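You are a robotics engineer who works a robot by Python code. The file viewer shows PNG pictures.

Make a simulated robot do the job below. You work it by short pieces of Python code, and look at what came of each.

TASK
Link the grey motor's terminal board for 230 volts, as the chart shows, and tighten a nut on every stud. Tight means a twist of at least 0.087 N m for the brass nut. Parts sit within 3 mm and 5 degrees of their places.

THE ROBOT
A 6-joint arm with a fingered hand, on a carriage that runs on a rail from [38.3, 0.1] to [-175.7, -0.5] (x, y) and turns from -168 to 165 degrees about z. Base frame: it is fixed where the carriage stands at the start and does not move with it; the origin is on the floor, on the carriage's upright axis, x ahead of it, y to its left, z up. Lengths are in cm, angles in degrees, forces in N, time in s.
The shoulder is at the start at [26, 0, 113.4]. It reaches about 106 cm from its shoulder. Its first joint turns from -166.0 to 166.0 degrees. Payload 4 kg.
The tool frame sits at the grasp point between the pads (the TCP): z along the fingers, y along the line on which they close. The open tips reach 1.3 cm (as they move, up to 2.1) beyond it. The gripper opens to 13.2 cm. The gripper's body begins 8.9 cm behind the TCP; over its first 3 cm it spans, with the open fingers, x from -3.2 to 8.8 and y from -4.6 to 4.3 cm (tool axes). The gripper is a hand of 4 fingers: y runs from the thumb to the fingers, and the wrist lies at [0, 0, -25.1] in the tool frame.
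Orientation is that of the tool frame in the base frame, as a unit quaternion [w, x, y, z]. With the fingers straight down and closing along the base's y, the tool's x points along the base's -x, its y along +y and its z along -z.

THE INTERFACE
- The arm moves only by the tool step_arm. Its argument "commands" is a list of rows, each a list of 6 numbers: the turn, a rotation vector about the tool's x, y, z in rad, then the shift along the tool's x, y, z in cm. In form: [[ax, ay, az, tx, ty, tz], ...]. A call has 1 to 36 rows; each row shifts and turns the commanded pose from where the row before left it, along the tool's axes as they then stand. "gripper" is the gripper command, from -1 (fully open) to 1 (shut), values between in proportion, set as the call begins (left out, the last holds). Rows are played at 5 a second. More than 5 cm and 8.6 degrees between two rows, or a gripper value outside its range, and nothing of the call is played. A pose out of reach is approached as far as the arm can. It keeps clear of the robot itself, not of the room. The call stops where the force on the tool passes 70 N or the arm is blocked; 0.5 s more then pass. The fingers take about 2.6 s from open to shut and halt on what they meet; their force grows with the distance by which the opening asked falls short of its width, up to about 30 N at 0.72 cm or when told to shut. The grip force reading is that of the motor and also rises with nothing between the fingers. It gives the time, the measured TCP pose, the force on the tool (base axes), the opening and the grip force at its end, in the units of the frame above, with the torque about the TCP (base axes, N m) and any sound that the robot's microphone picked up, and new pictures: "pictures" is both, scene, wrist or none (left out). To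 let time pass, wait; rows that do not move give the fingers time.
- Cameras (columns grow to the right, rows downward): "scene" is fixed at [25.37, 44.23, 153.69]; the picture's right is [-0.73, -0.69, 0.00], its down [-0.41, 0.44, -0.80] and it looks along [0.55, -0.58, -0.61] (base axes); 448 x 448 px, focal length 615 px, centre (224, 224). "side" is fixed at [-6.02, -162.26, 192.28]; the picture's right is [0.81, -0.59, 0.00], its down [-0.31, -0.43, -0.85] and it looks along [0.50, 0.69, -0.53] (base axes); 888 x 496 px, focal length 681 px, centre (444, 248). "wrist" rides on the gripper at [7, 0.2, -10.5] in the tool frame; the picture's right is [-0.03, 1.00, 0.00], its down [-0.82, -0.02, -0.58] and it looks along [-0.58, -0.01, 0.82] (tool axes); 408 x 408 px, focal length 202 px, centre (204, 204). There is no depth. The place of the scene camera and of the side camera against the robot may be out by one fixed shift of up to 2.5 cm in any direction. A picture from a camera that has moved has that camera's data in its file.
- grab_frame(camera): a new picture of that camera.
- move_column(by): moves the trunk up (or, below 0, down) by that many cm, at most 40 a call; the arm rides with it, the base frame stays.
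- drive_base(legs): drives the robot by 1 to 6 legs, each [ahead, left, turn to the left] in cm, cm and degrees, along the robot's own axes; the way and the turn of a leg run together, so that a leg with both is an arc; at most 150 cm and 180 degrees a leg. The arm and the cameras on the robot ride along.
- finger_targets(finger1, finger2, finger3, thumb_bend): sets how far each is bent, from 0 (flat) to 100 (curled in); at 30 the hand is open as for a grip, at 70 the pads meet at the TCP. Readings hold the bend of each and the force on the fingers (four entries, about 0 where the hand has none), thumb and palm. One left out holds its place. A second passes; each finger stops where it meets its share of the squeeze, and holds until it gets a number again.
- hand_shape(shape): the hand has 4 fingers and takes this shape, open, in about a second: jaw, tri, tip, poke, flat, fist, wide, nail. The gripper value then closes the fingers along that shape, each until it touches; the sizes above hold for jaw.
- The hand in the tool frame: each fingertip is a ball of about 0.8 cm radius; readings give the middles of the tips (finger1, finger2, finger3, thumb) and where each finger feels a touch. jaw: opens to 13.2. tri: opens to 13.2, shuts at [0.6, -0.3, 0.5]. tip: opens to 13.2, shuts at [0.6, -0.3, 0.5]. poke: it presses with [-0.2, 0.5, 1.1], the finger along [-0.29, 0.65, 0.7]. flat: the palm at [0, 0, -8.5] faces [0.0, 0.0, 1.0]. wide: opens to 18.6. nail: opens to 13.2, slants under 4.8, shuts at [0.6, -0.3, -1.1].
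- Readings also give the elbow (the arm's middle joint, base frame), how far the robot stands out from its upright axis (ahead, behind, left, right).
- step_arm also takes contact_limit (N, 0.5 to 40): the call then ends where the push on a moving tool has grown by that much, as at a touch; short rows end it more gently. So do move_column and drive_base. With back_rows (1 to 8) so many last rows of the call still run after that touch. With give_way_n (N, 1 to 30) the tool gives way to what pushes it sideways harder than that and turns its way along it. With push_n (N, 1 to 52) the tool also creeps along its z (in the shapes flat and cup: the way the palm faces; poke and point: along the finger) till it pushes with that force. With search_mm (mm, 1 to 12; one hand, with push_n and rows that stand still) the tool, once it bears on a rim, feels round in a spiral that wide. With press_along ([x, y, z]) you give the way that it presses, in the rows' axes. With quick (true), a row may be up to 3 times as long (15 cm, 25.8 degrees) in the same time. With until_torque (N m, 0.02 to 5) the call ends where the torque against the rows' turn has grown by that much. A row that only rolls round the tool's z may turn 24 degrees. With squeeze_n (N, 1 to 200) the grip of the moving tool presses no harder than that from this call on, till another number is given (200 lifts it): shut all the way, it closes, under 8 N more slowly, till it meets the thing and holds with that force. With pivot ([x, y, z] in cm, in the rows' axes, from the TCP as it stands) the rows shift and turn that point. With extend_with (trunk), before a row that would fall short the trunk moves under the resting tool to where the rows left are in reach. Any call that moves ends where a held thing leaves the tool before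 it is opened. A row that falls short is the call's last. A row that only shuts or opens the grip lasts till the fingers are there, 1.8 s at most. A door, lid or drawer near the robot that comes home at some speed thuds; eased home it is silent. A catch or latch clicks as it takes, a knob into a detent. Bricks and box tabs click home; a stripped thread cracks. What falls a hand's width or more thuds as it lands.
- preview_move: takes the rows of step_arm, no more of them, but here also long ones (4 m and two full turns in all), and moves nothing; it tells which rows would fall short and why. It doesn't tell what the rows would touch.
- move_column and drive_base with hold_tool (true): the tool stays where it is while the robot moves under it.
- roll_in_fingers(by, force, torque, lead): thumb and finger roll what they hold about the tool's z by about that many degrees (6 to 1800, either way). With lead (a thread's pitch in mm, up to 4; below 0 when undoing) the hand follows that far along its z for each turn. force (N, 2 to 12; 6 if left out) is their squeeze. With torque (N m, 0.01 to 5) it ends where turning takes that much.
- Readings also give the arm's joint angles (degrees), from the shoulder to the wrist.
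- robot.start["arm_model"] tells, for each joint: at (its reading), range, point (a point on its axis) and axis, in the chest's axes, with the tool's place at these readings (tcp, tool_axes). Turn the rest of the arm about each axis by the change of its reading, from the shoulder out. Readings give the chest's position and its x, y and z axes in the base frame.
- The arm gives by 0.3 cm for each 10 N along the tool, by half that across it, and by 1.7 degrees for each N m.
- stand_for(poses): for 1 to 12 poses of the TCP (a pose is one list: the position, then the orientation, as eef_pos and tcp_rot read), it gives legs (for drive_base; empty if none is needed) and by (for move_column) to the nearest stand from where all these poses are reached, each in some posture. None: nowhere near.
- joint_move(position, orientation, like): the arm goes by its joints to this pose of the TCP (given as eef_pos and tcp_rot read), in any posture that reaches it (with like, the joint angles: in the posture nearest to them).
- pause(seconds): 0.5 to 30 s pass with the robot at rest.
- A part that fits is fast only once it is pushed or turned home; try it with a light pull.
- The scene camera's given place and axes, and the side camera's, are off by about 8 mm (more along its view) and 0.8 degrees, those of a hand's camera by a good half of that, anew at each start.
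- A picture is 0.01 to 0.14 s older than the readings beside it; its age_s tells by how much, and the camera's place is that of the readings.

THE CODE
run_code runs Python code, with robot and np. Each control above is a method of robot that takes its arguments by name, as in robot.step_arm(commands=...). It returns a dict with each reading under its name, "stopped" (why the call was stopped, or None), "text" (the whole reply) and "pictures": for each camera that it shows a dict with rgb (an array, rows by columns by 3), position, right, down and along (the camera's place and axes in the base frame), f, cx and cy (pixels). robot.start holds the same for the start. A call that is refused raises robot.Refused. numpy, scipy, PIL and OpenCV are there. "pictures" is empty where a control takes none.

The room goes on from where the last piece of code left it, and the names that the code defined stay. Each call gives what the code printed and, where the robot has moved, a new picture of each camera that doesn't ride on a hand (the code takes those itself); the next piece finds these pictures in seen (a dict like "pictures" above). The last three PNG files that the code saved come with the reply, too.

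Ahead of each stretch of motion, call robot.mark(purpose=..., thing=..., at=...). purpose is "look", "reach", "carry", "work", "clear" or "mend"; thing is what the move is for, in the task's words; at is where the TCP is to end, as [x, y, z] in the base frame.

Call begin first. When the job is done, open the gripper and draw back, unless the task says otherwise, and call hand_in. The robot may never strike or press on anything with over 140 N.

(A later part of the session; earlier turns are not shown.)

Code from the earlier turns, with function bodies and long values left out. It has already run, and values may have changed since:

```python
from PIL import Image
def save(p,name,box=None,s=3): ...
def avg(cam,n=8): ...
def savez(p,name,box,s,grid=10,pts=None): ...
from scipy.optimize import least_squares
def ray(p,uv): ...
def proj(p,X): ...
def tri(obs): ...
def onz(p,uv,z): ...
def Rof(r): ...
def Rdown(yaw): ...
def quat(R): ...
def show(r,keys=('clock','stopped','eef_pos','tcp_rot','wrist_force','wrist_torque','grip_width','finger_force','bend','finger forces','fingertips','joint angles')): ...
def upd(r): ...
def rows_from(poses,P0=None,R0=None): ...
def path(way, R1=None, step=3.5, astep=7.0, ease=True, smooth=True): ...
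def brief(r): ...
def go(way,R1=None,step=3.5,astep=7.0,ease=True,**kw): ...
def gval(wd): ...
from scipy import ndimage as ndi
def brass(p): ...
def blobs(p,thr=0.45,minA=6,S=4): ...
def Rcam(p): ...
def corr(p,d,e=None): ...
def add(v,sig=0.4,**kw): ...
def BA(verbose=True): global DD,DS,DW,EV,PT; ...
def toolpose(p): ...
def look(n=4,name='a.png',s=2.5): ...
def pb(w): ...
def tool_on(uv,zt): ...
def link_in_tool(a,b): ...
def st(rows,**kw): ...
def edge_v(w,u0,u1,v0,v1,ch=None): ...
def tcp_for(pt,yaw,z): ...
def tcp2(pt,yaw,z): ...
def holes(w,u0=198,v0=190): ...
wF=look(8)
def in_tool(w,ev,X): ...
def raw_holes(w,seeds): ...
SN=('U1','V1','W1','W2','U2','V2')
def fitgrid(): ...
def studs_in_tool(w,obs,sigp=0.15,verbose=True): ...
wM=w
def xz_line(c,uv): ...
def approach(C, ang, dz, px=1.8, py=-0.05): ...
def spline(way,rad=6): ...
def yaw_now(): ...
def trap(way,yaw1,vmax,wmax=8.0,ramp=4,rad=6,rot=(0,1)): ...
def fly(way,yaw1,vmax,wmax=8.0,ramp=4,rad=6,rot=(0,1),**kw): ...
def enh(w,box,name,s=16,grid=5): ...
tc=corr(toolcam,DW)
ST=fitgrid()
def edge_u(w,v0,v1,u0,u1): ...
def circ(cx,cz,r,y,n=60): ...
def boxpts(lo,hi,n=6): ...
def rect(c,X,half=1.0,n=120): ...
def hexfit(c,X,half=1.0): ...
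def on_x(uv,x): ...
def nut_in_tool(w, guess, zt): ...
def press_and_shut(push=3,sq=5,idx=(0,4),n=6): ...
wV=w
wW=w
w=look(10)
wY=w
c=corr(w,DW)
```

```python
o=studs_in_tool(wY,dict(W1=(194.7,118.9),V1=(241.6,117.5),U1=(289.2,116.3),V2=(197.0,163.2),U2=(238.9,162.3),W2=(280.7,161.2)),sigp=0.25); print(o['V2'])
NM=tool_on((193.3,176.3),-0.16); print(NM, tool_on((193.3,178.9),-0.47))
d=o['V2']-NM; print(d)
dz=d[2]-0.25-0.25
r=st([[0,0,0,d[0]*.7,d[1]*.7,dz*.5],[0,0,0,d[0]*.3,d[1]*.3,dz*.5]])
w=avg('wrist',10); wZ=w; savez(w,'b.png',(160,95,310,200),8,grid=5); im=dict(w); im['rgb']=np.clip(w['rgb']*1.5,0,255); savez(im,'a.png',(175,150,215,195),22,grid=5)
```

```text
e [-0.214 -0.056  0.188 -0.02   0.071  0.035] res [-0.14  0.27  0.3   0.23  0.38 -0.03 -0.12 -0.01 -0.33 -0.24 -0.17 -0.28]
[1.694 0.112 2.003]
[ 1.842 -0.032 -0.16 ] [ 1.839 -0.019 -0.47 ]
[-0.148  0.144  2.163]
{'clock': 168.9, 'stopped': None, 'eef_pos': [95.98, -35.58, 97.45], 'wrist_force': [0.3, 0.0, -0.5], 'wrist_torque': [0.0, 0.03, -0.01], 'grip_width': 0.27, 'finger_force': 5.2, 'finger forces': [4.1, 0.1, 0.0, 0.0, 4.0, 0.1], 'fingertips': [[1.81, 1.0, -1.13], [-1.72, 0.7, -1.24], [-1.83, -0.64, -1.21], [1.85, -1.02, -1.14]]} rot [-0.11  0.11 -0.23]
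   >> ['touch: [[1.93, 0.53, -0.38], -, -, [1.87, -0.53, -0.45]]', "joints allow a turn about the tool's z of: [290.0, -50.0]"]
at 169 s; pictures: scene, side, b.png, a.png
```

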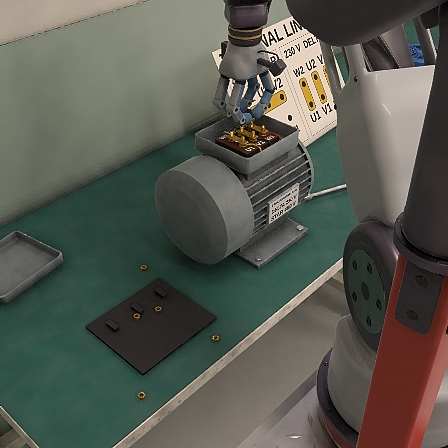

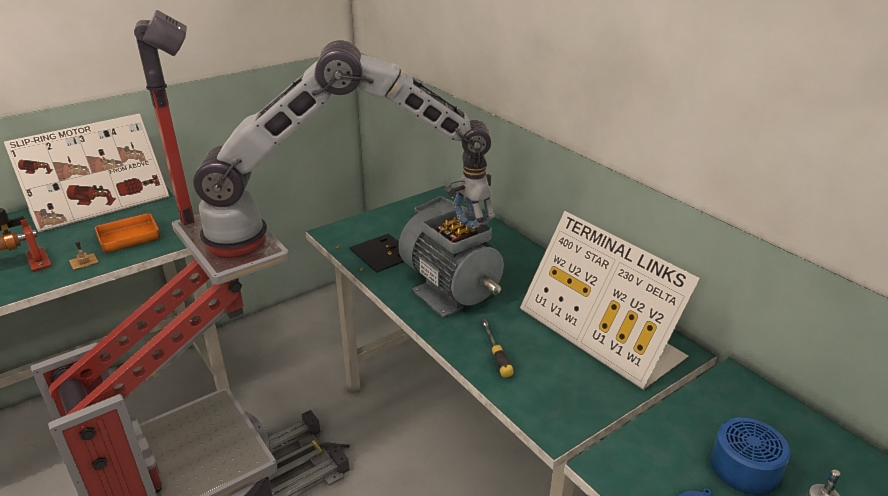

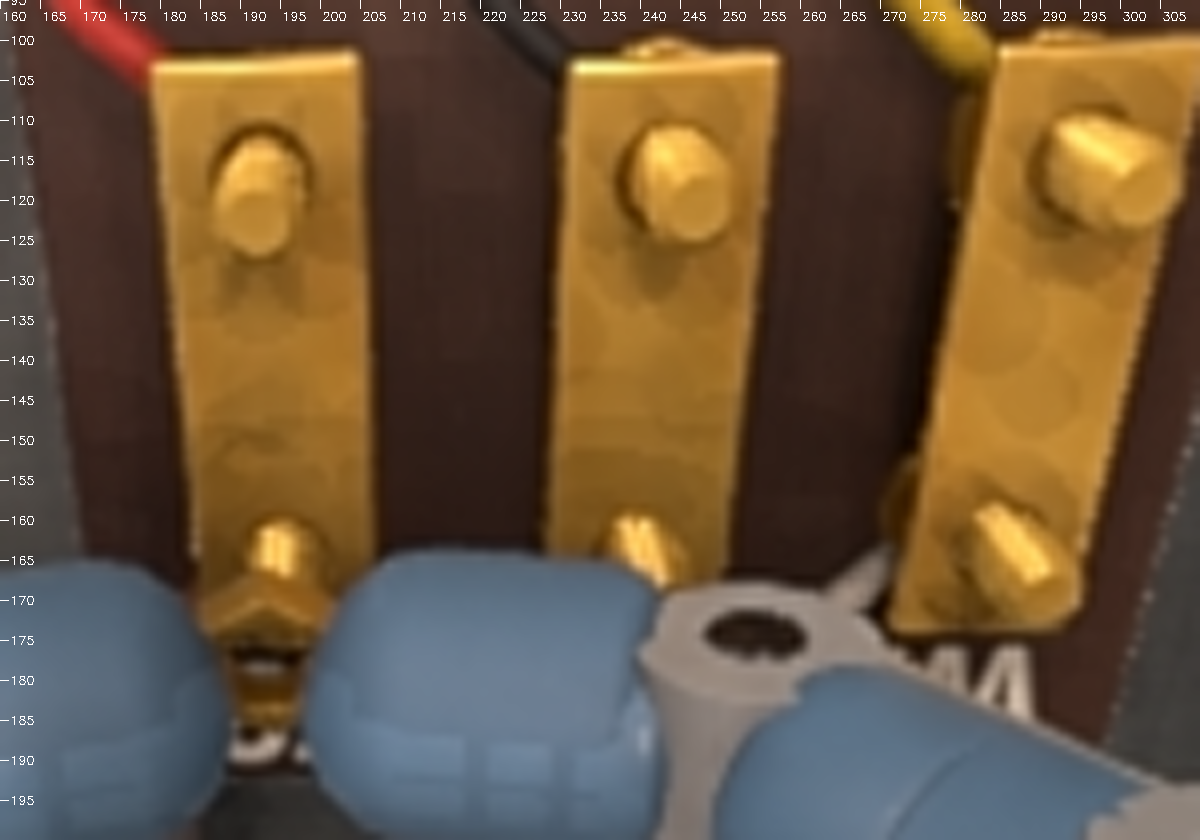

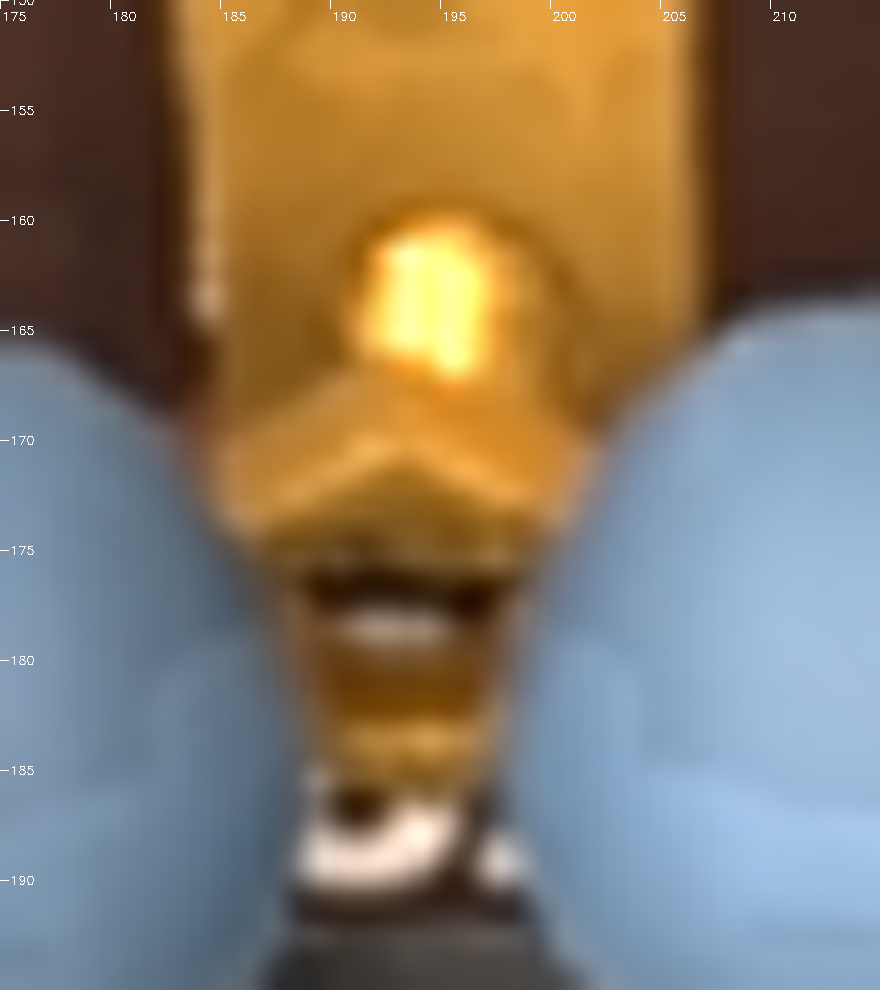

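```python
o=studs_in_tool(wZ,dict(W1=(191.8,123.2),V1=(245.7,121.3),U1=(301.5,119.8),W2=(290.5,169.8)),sigp=0.25); print(o['V2'],proj(tc,o['V2']))
d=o['V2']-NM; print(d)
r=st([[0,0,0,d[0],d[1],0.05]]+[[0,0,0,0,0,0.07]]*9,contact_limit=2.0)
w=avg('wrist',10); wZ2=w; savez(w,'b.png',(160,95,310,200),8,grid=5); im=dict(w); im['rgb']=np.clip(w['rgb']*1.5,0,255); savez(im,'a.png',(175,150,215,195),22,grid=5)
```

```text
e [-0.243 -0.139  0.22  -0.051  0.047 -0.199] res [-0.27  0.08  0.62  0.11  0.14 -0.28 -0.59  0.09]
[1.91  0.044 0.16 ] [194.744 172.726]
[0.068 0.076 0.32 ]
{'clock': 171.2, 'stopped': None, 'eef_pos': [95.67, -35.47, 96.81], 'wrist_force': [-0.2, 0.1, -0.2], 'wrist_torque': [-0.02, 0.01, 0.02], 'grip_width': 0.23, 'finger_force': 5.1, 'finger forces': [4.4, 0.0, 0.1, 0.0, 4.3, 0.1], 'fingertips': [[1.81, 1.0, -1.13], [-1.72, 0.7, -1.24], [-1.83, -0.64, -1.21], [1.85, -1.02, -1.14]]} rot [-0.11 -0.   -0.23]
   >> ['touch: [[1.97, 0.45, -0.32], -, -, [1.97, -0.49, -0.37]]', "joints allow a turn about the tool's z of: [290.0, -50.0]"]
at 171 s; pictures: scene, side, b.png, a.png
```

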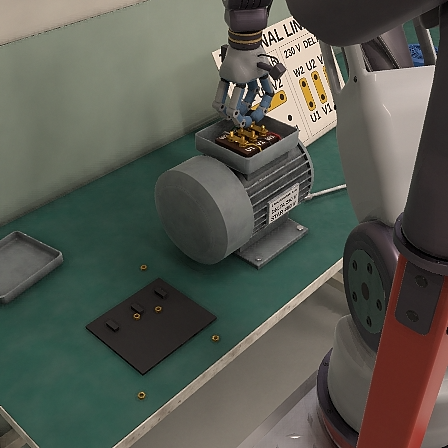

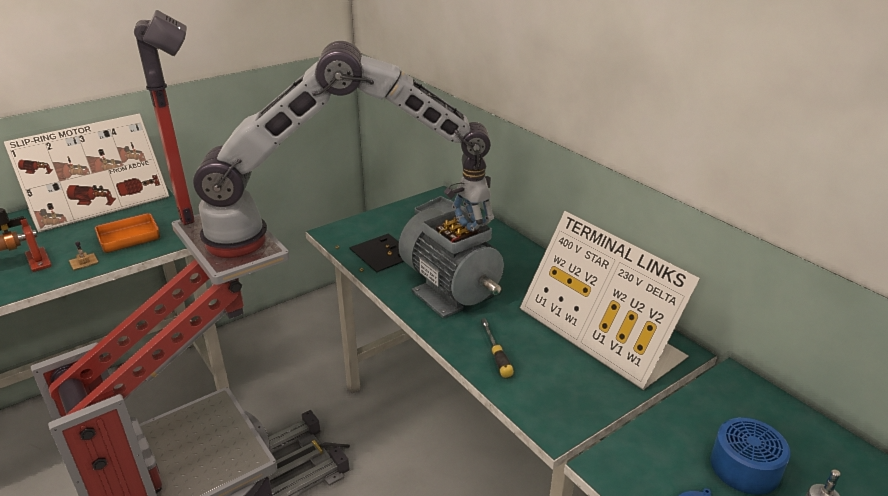

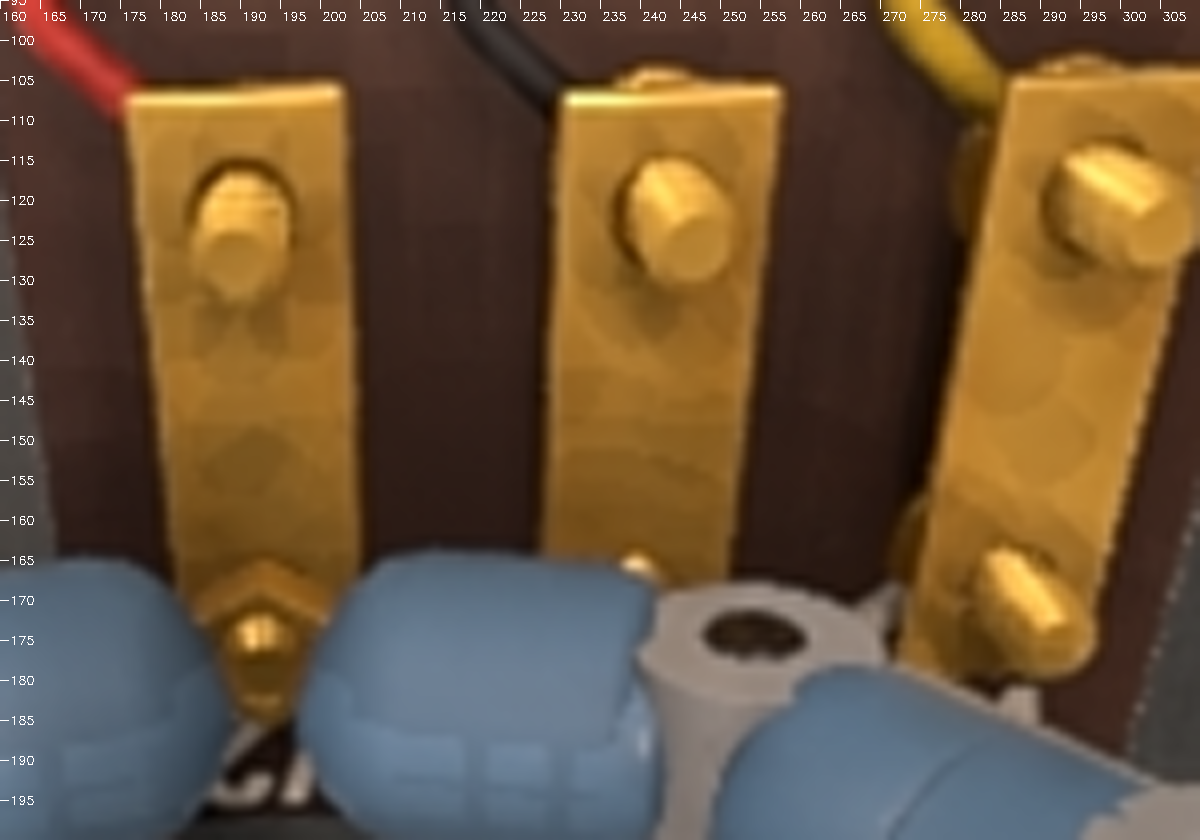

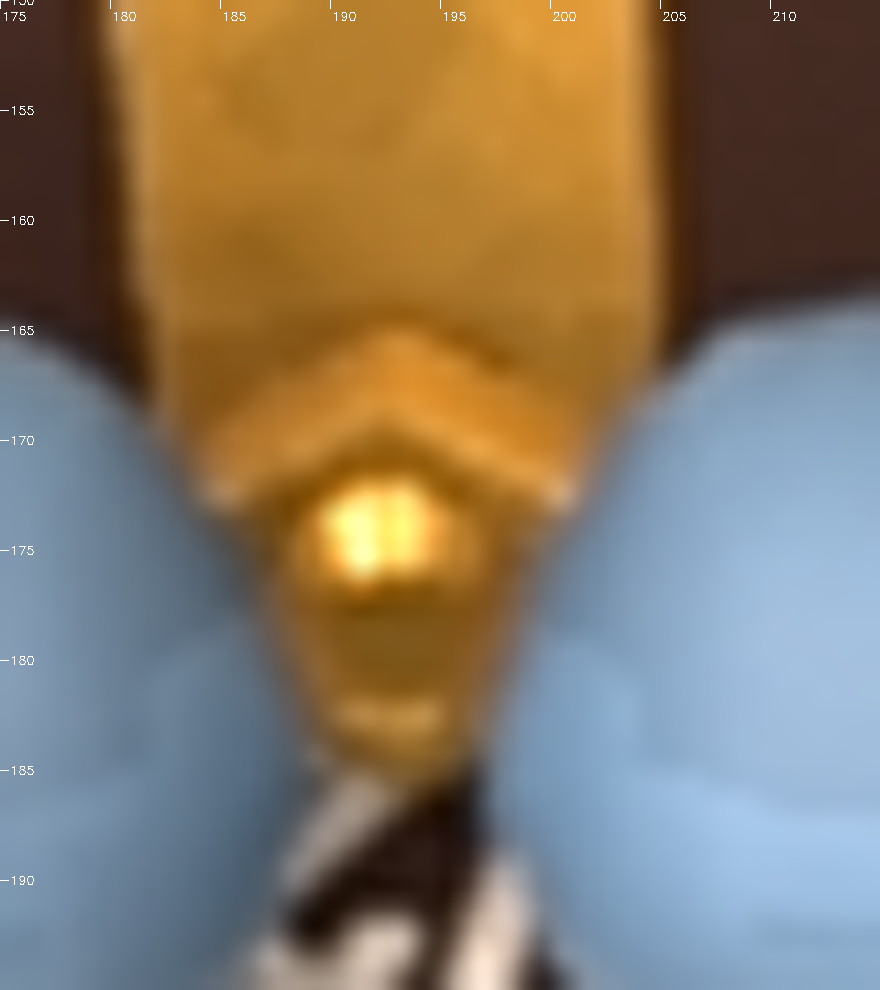

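```python
robot.mark(purpose='work',thing='brass nut',at=[95.0,-36.9,96.4])
PIV=[1.86,-0.05,0]
r=st([[0,0,np.radians(7.5),0,0,0.02]]*6,pivot=PIV)
r=st([[0,0,0,0,0,0.06]]*8,contact_limit=2.0)
w=avg('wrist',8); savez(w,'b.png',(110,85,290,225),7,grid=5); w10=w
```

```text
{'clock': 172.7, 'stopped': None, 'eef_pos': [95.19, -36.94, 96.69], 'wrist_force': [-0.2, -1.9, 3.3], 'wrist_torque': [0.03, 0.05, 0.05], 'grip_width': 0.2, 'finger_force': 4.9, 'finger forces': [4.2, 0.0, 0.1, 0.0, 6.0, 0.0], 'fingertips': [[1.81, 1.0, -1.13], [-1.8, 0.58, -1.26], [-1.83, -0.64, -1.21], [1.83, -1.05, -1.15]]} rot [ -0.09   0.21 -45.28]
   >> ['touch: [[1.94, 0.34, -0.41], -, -, [1.99, -0.55, -0.4]]', "joints allow a turn about the tool's z of: [250.0, -90.0]"]
{'clock': 173.9, 'stopped': "stopped in row 4: the force on the tool changed by as much as was asked; the commanded pose now lies on the row's line, as far along as the tool got", 'eef_pos': [95.17, -36.94, 96.69], 'wrist_force': [-0.4, -0.9, 1.0], 'wrist_torque': [0.01, 0.03, 0.03], 'grip_width': 0.23, 'finger_force': 5.0, 'finger forces': [4.0, 0.0, 0.0, 0.0, 4.9, 0.0], 'fingertips': [[1.81, 1.0, -1.13], [-1.8, 0.58, -1.26], [-1.83, -0.64, -1.21], [1.83, -1.05, -1.15]]} rot [ -0.09   0.21 -45.54]
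   >> ['touch: [[1.89, 0.4, -0.41], -, -, [1.96, -0.58, -0.37]]', "joints allow a turn about the tool's z of: [250.0, -90.0]", "stopped in row 4: the force on the tool changed by as much as was asked; the commanded pose now lies on the row's line, as far along as the tool got"]
at 174 s; pictures: scene, side, b.png
```

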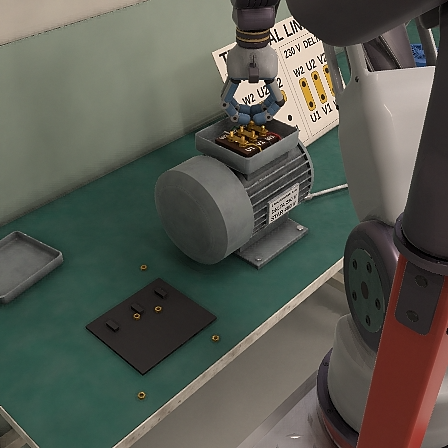

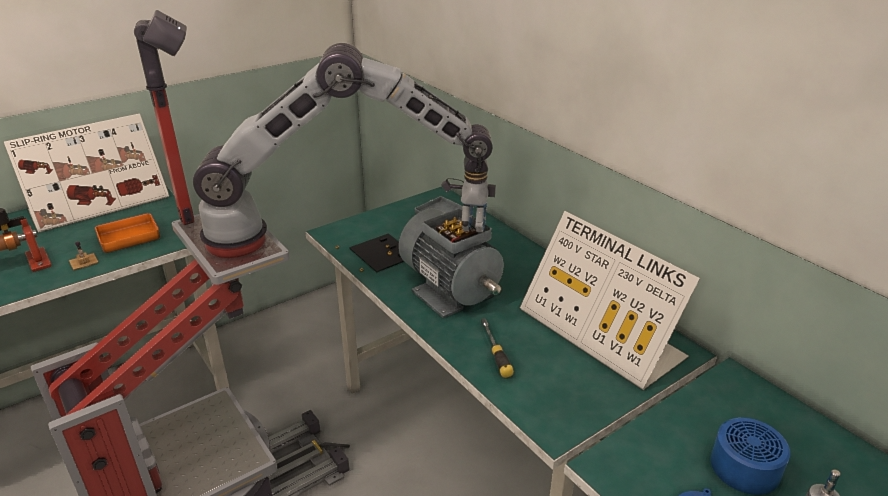

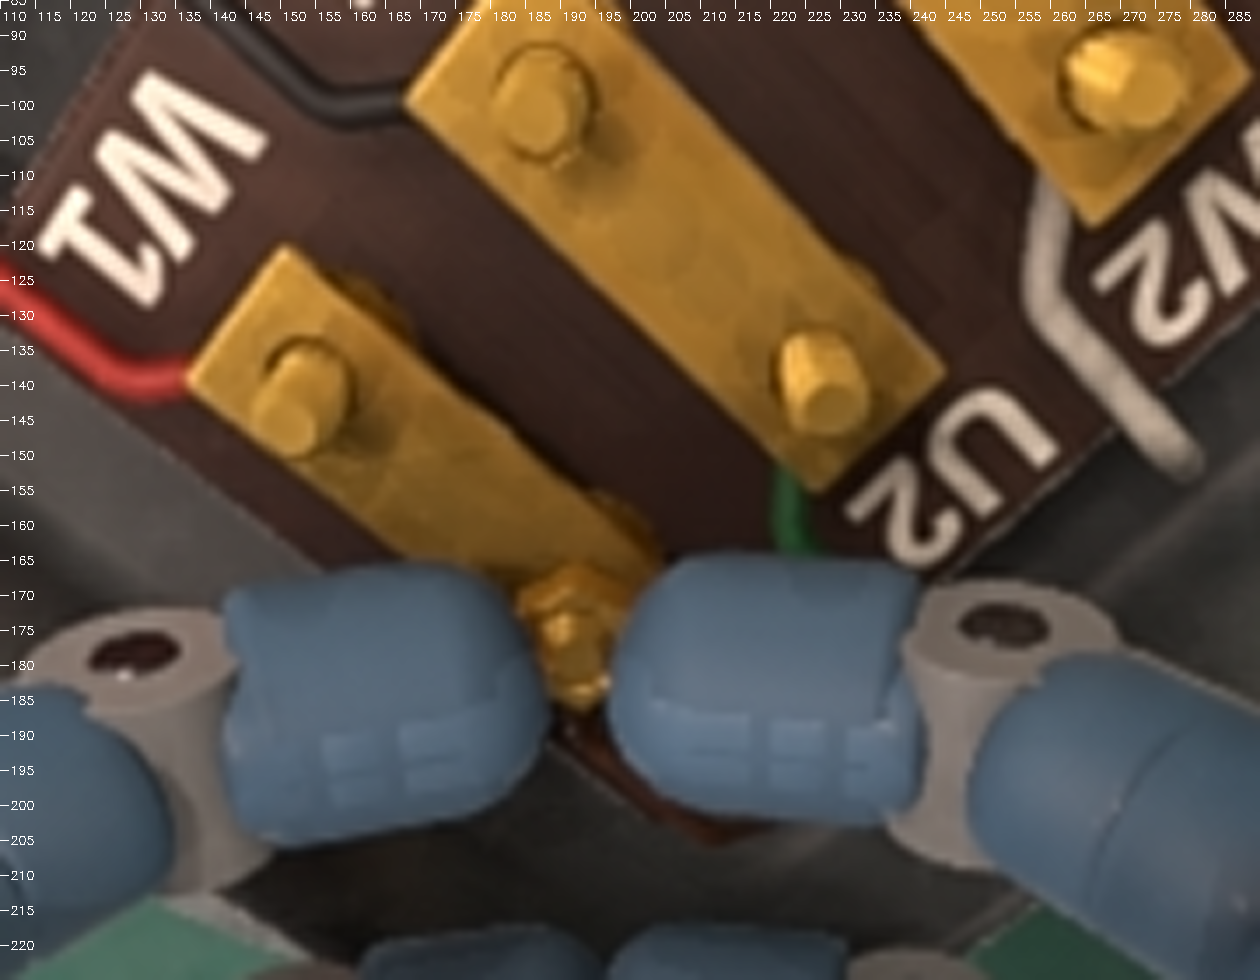

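```python
r=upd(robot.roll_in_fingers(by=60,force=6,lead=1.0,torque=0.1)); print(r['text'])
w=avg('wrist',8); savez(w,'b.png',(110,85,290,225),7,grid=5); w11=w; savez(w,'a.png',(0,0,408,408),2.5,grid=20)
```

```text
clock: 185.7
eef_pos: [94.82, -37.17, 97.01]
tcp_rot: [-0.003, 0.527, 0.85, -0.002]
wrist_force: [-3.5, -2.2, 0.3]
mean force: [-2.71, -2.1, -0.36]
wrist_torque: [0.02, 0.01, 0.1]
grip_width: 0.68
finger_force: 0.1
shape: nail
bend: [73.0, 73.0, 73.0, 58.0]
finger forces: [0.0, 0.1, 0.0, 0.0, 3.7, 0.0]
fingertips: [[1.8, 1.13, -1.18], [-1.84, 1.12, -1.09], [-1.83, -1.06, -1.13], [1.77, -1.29, -1.03]]
touch: [-, -, -, [1.72, -0.76, -0.29]]
joint angles: [34.7, 44.3, 0.0, 81.9, -0.3, 54.1, -60.7]
elbow: [68.1, -18.81, 140.98]
trunk travel left (down, up): [-45.0, 17.8]
robot x, y, heading: [15.37, -0.31, -0.1]
stands out: [86.6, 214.1, 24.6, 43.1]
chest position: [41.44, -0.04, 113.49]
chest axes: [[1.0, -0.0001, 0.0001], [0.0001, 1.0, 0.0001], [-0.0001, -0.0001, 1.0]]
fingers rolled: 17.0
strokes: 2
stopped: the twist at the wrist rose to the torque asked for
at 186 s; pictures: scene, side, b.png, a.png
```

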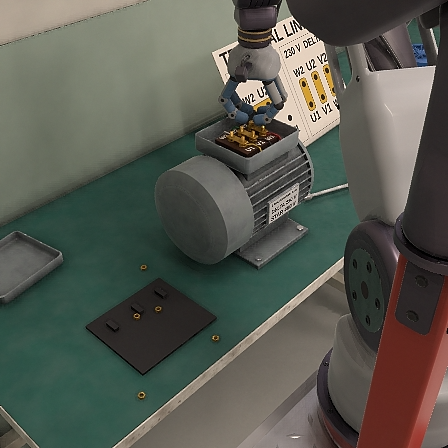

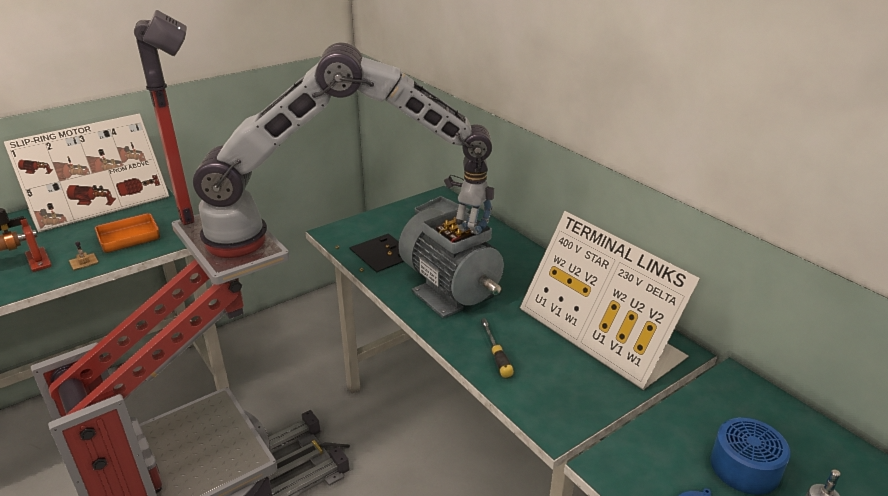

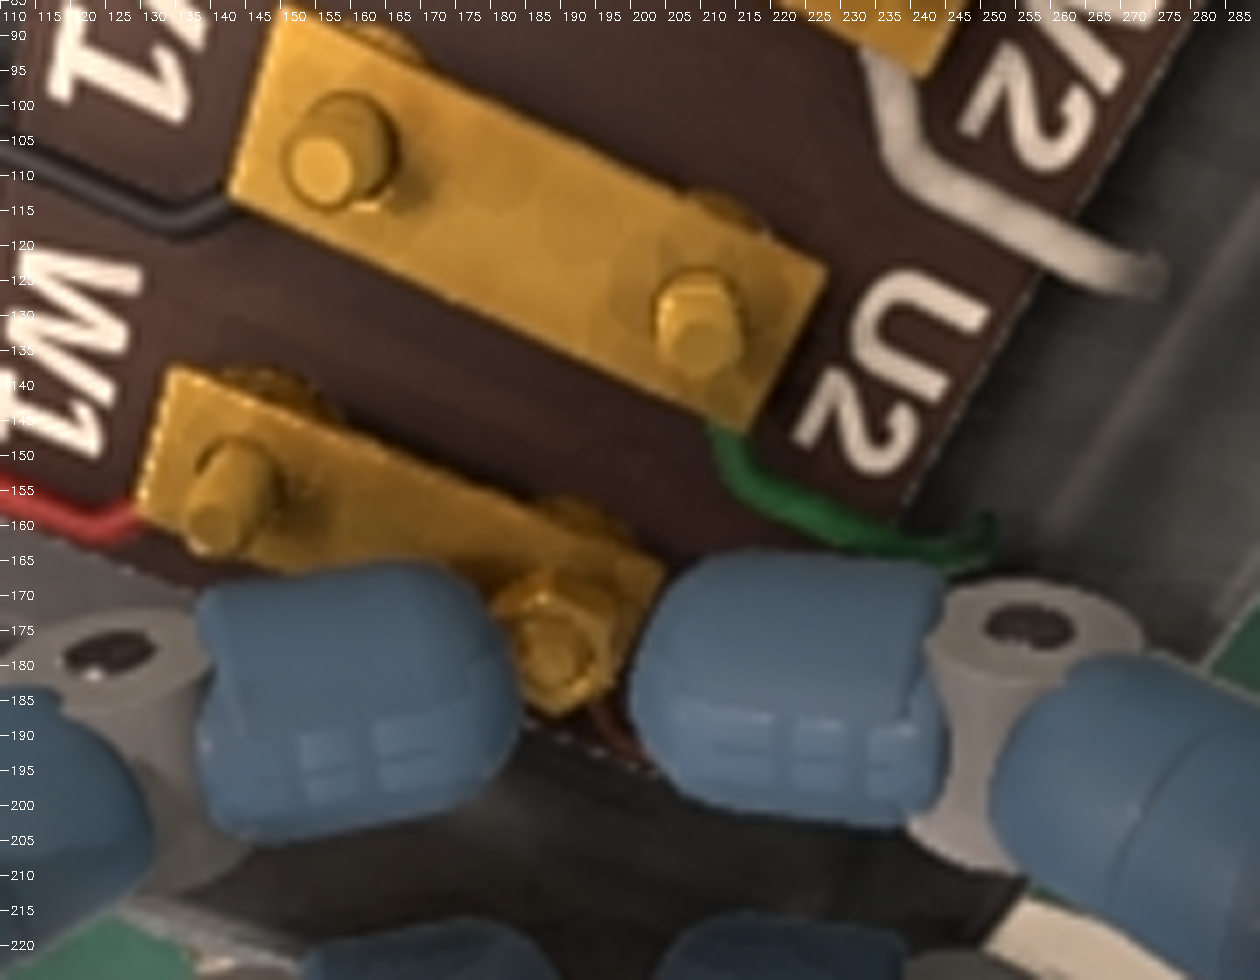

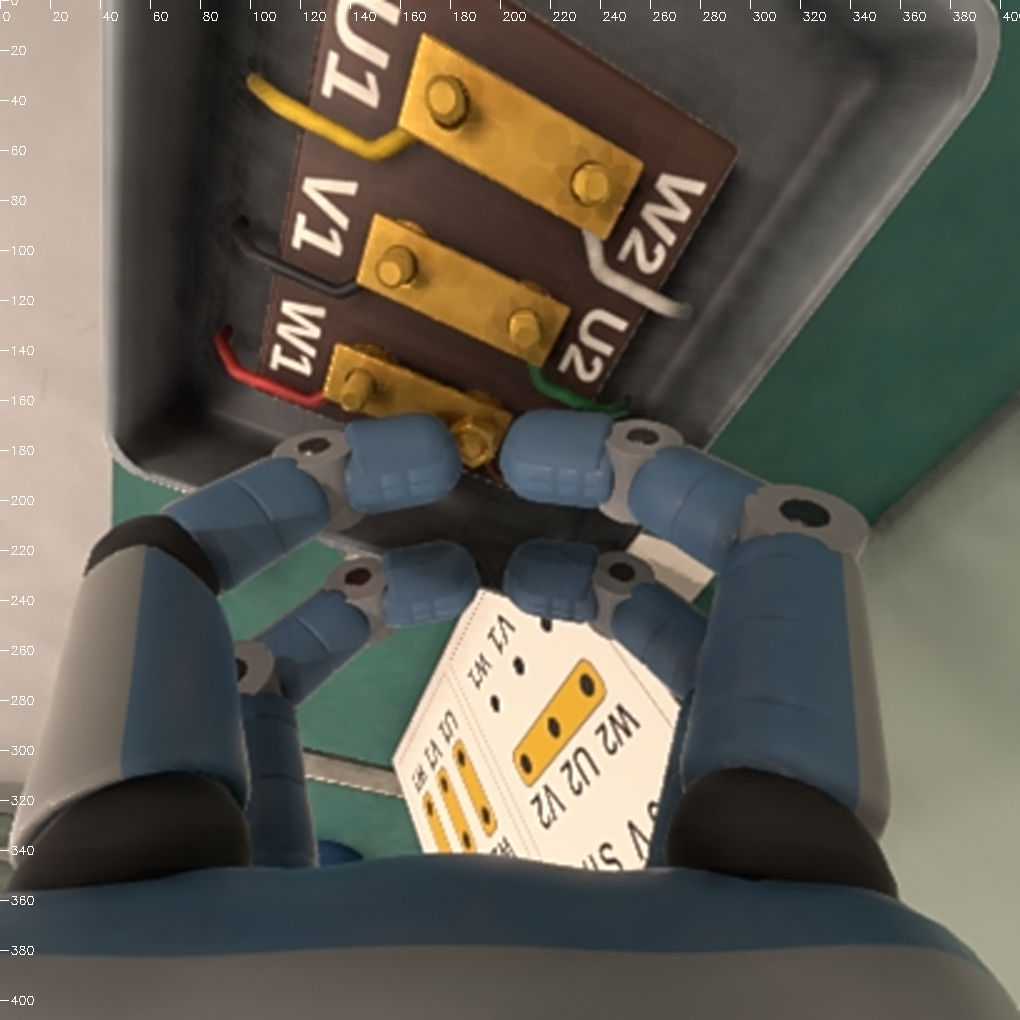

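```python
def pose_from_studs(w,obs,sigp=0.3):
    def res(e):
        c=corr(w,DW,e); return np.concatenate([(proj(c,ST[k])-np.array(uv))/0.3 for k,uv in obs.items()]+[e/[sigp,sigp,sigp,.15,.15,.3]])
    return least_squares(res,np.zeros(6)).x
REF=[(wM,dict(U1=(180.0,206.3),W2=(215.3,205.3),V1=(183.1,232.3),U2=(215.2,231.3),W1=(185.9,254.1),V2=(215.2,253.4))),
     (wY,dict(W1=(194.7,118.9),V1=(241.6,117.5),U1=(289.2,116.3),V2=(197.0,163.2),U2=(238.9,162.3),W2=(280.7,161.2))),
     (w10,dict(W1=(150.6,146.5),U2=(228.4,143.2),V1=(186.3,103.2),W2=(272.8,99.2))),
     (w11,dict(W1=(141.0,161.0),U2=(209.3,134.3),V1=(156.3,108.5),V2=(189.0,179.0)))]
RC=[corr(w,DW,pose_from_studs(w,o)) for w,o in REF]
GC=np.mean([ST[k] for k in SN],0)
ims=[]
for z in (95.2,95.4,95.6):
    row=[]
    for c in RC:
        im,gx,gy=rect(c,[GC[0],GC[1],z],5.0,300); row.append(im)
    g=[r_.min(-1) for r_ in row]
    ims.append(np.hstack([np.stack([g[0],g[1],g[3]],-1),np.stack([g[0],g[2],g[3]],-1)]))
Image.fromarray(np.clip(np.vstack(ims),0,255).astype('uint8')).resize((900,1350)).save('a.png')
Image.fromarray(np.clip(np.hstack([rect(c,[GC[0],GC[1],95.4],5.0,350)[0] for c in RC]),0,255).astype('uint8')).save('b.png')
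```

```text
at 186 s; pictures: a.png, b.png
```

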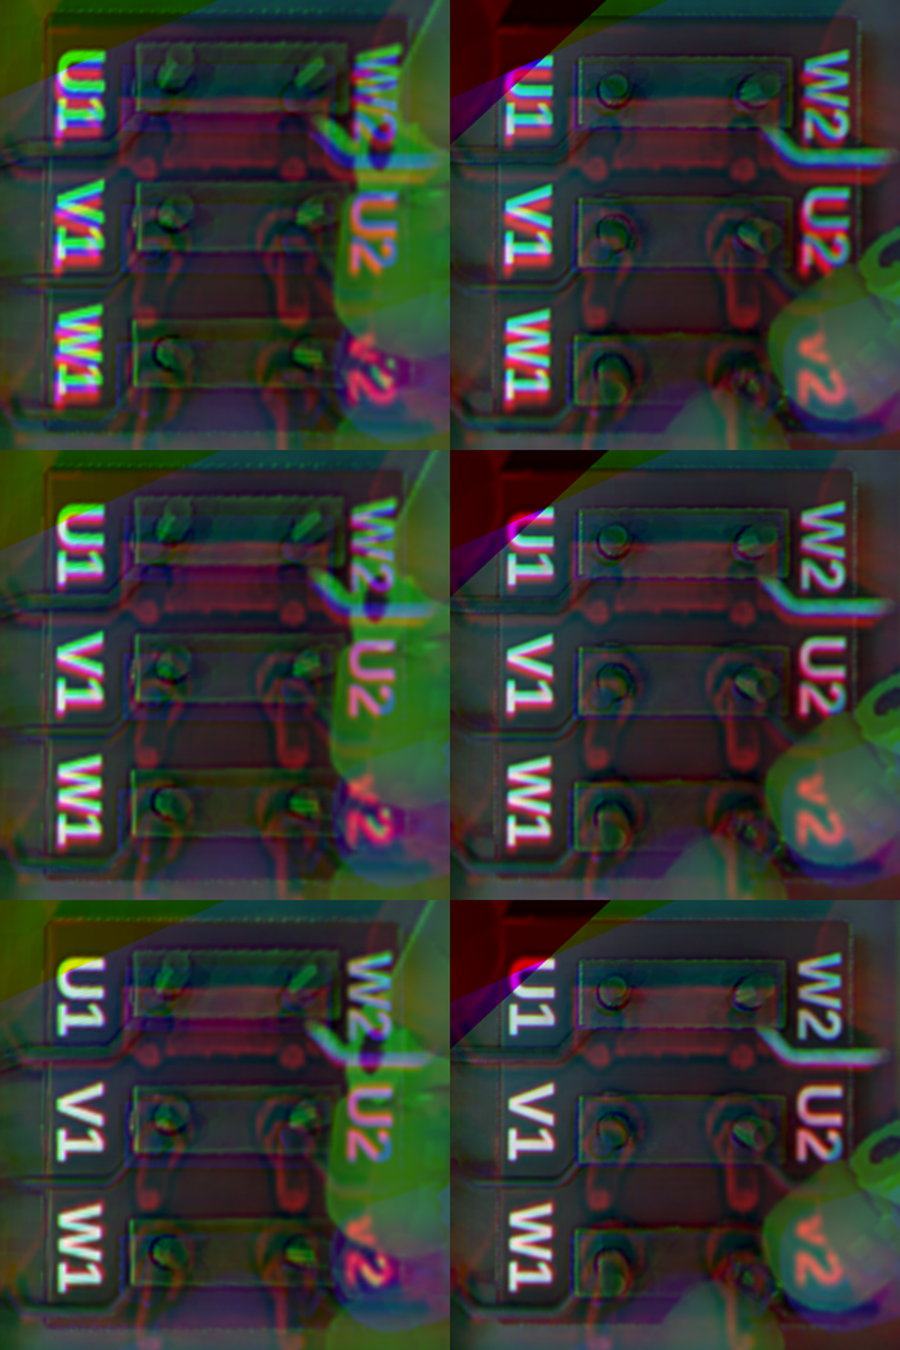

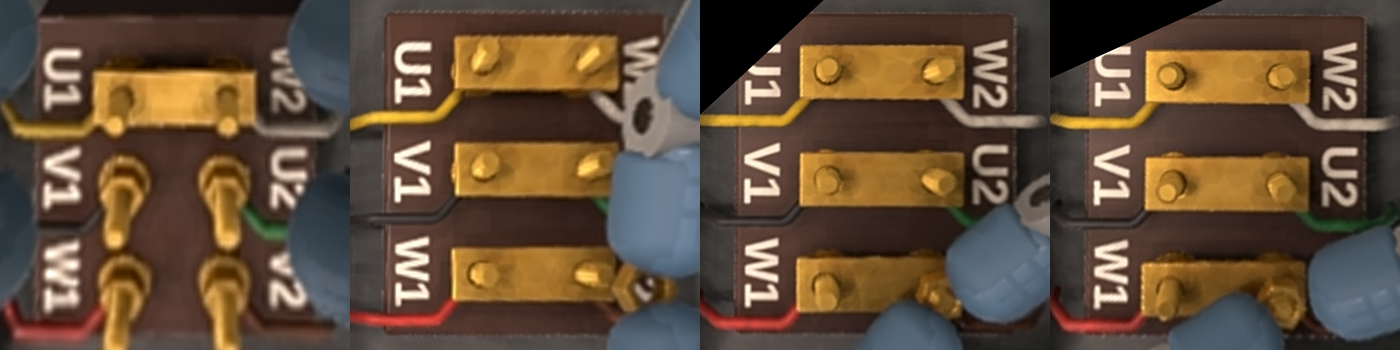

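```python
def samp(c,P,img):
    uv=proj(c,P)-0.5; return ndi.map_coordinates(img,[uv[:,1],uv[:,0]],order=1,mode='nearest'),uv
def white(w): return ndi.gaussian_filter(np.asarray(w['rgb'],float)[...,2],0.6)
def labgrid(k,z):
    s=ST[k]; sx=-1 if k in('U1','V1','W1') else 1
    gx,gy=np.meshgrid(np.arange(-0.68,0.69,0.045),np.arange(-1.0,1.01,0.045))
    return np.c_[s[0]+sx*1.87+gx.ravel(),s[1]+0.2+gy.ravel(),np.full(gx.size,z)]
def nz(v): v=v-v.mean(); return v/(np.linalg.norm(v)+1e-9)
for z in np.arange(95.5,95.8,0.05):
    print(round(z,2),[round(float(np.mean([nz(samp(RC[a],labgrid(k,z),white(RC[a]))[0])@nz(samp(RC[b],labgrid(k,z),white(RC[b]))[0]) for k in ('V1','W1')])),3) for a,b in ((0,1),(0,3),(1,3),(1,2))])
ZB=95.63
cFr=corr(wF,DW,pose_from_studs(wF,dict(U1=(184.8,245.3),W2=(215.1,244.6),V1=(186.9,264.7),U2=(214.8,264.0),W1=(188.8,281.3),V2=(214.5,280.6))))
src=dict(U1=RC[1],V1=RC[1],W1=RC[1],W2=RC[3],U2=RC[3],V2=cFr)
LAB={k:labgrid(k,ZB) for k in SN}; TPL={k:nz(samp(src[k],LAB[k],white(src[k]))[0]) for k in SN}
def reg(w,verbose=True,e0=None):
    img=white(w); imgb=ndi.gaussian_filter(img,1.5)
    def scores(e,im):
        c=corr(w,DW,e); out={}
        for k in SN:
            v,uv=samp(c,LAB[k],im)
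            out[k]=(nz(v) if (uv.min()>0 and uv.max()<407) else np.zeros(len(v)))
        return out
    best=None
    for dx in np.arange(-0.45,0.31,0.15):
        for dy in np.arange(-0.3,0.31,0.15):
            e=np.array([dx,dy,0.1,0,0,0]); s=scores(e,imgb); t=sum(max(0,s[k]@TPL[k])**4 for k in SN)
            if best is None or t>best[0]: best=(t,e)
    e=best[1]
    for im,thr in ((imgb,0.55),(img,0.7),(img,0.85)):
        s=scores(e,im); use=[k for k in SN if s[k]@TPL[k]>thr]
        if not use: break
        def res(e):
            s=scores(e,im); return np.concatenate([(s[k]-TPL[k])*12 for k in use]+[e/[.4,.4,.2,.15,.15,.3]])
        e=least_squares(res,e,diff_step=None,x_scale=1.0,jac='3-point').x
    s=scores(e,img)
    if verbose: print('reg e',e,{k:round(float(s[k]@TPL[k]),2) for k in SN},'used',use)
    return e,{k:in_tool(w,e,ST[k]) for k in SN}
for nm,w in (('wY',wY),('wZ',wZ),('wZ2',wZ2),('w10',w10),('w11',w11)):
    e,o=reg(w); print(nm,o['V2'],proj(tc,o['V2']))
Image.fromarray(np.clip(np.hstack([(TPL[k].reshape(45,-1)*2500+100) for k in SN]),0,255).astype('uint8')).resize((1116,270)).save('a.png')
```

```text
95.5 [0.819, 0.897, 0.885, 0.987]
95.55 [0.884, 0.898, 0.932, 0.98]
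95.6 [0.854, 0.865, 0.94, 0.949]
95.65 [0.733, 0.799, 0.909, 0.897]
95.7 [0.553, 0.709, 0.842, 0.828]
95.75 [0.357, 0.605, 0.747, 0.745]
reg e [-0.23  -0.062  0.181  0.005  0.006  0.032] {'U1': 1.0, 'V1': 1.0, 'W1': 1.0, 'W2': 0.54, 'U2': 0.22, 'V2': -0.08} used ['U1', 'V1', 'W1']
wY [1.692 0.113 2.003] [196.888 163.22 ]
reg e [-0.257 -0.174  0.312  0.002  0.005  0.013] {'U1': 1.0, 'V1': 1.0, 'W1': 1.0, 'W2': 0.38, 'U2': 0.13, 'V2': -0.09} used ['U1', 'V1', 'W1']
wZ [1.907 0.049 0.255] [194.875 172.05 ]
reg e [-0.339 -0.066  0.166  0.     0.008 -0.064] {'U1': 1.0, 'V1': 1.0, 'W1': 0.99, 'W2': 0.3, 'U2': 0.2, 'V2': -0.01} used ['U1', 'V1', 'W1']
wZ2 [ 1.815 -0.06  -0.321] [192.723 178.045]
reg e [-0.299  0.071  0.045 -0.011  0.009 -0.503] {'U1': 0.0, 'V1': 0.98, 'W1': 1.0, 'W2': 0.99, 'U2': 0.98, 'V2': 0.36} used ['V1', 'W1', 'W2', 'U2']
w10 [ 1.817 -0.046 -0.39 ] [192.922 178.582]
reg e [-0.173 -0.028  0.205 -0.003  0.025 -0.481] {'U1': 0.0, 'V1': 0.98, 'W1': 0.99, 'W2': 1.0, 'U2': 1.0, 'V2': 0.36} used ['V1', 'W1', 'W2', 'U2']
w11 [ 1.752 -0.261 -0.317] [189.326 179.062]
at 186 s; pictures: a.png
```

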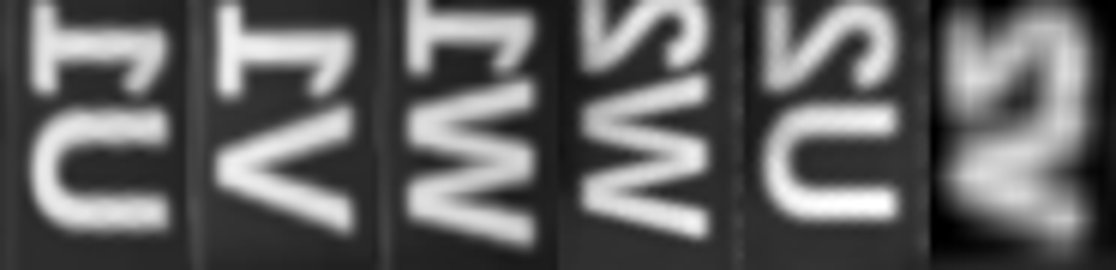

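```python
w=look(6,'a.png',2.5)
savez(w,'b.png',(140,120,260,240),8,grid=10)
e,S=reg(w); print({k:v.round(2) for k,v in S.items()})
sc=avg('scene',6); savez(sc,'c.png',(0,0,448,448),2,grid=0)
```

```text
cam-derived TCP [ 94.83  -37.096  96.821] [ -0.37   0.09 -63.82]
reg e [-0.173 -0.028  0.205 -0.003  0.025 -0.482] {'U1': 0.0, 'V1': 0.98, 'W1': 0.99, 'W2': 1.0, 'U2': 1.0, 'V2': 0.36} used ['V1', 'W1', 'W2', 'U2']
{'U1': array([ 8.01, -0.34, -0.31]), 'V1': array([ 5.49, -1.56, -0.3 ]), 'W1': array([ 2.97, -2.78, -0.3 ]), 'W2': array([ 6.79,  2.18, -0.32]), 'U2': array([ 4.27,  0.96, -0.32]), 'V2': array([ 1.75, -0.26, -0.32])}
at 186 s; pictures: a.png, b.png, c.png
```

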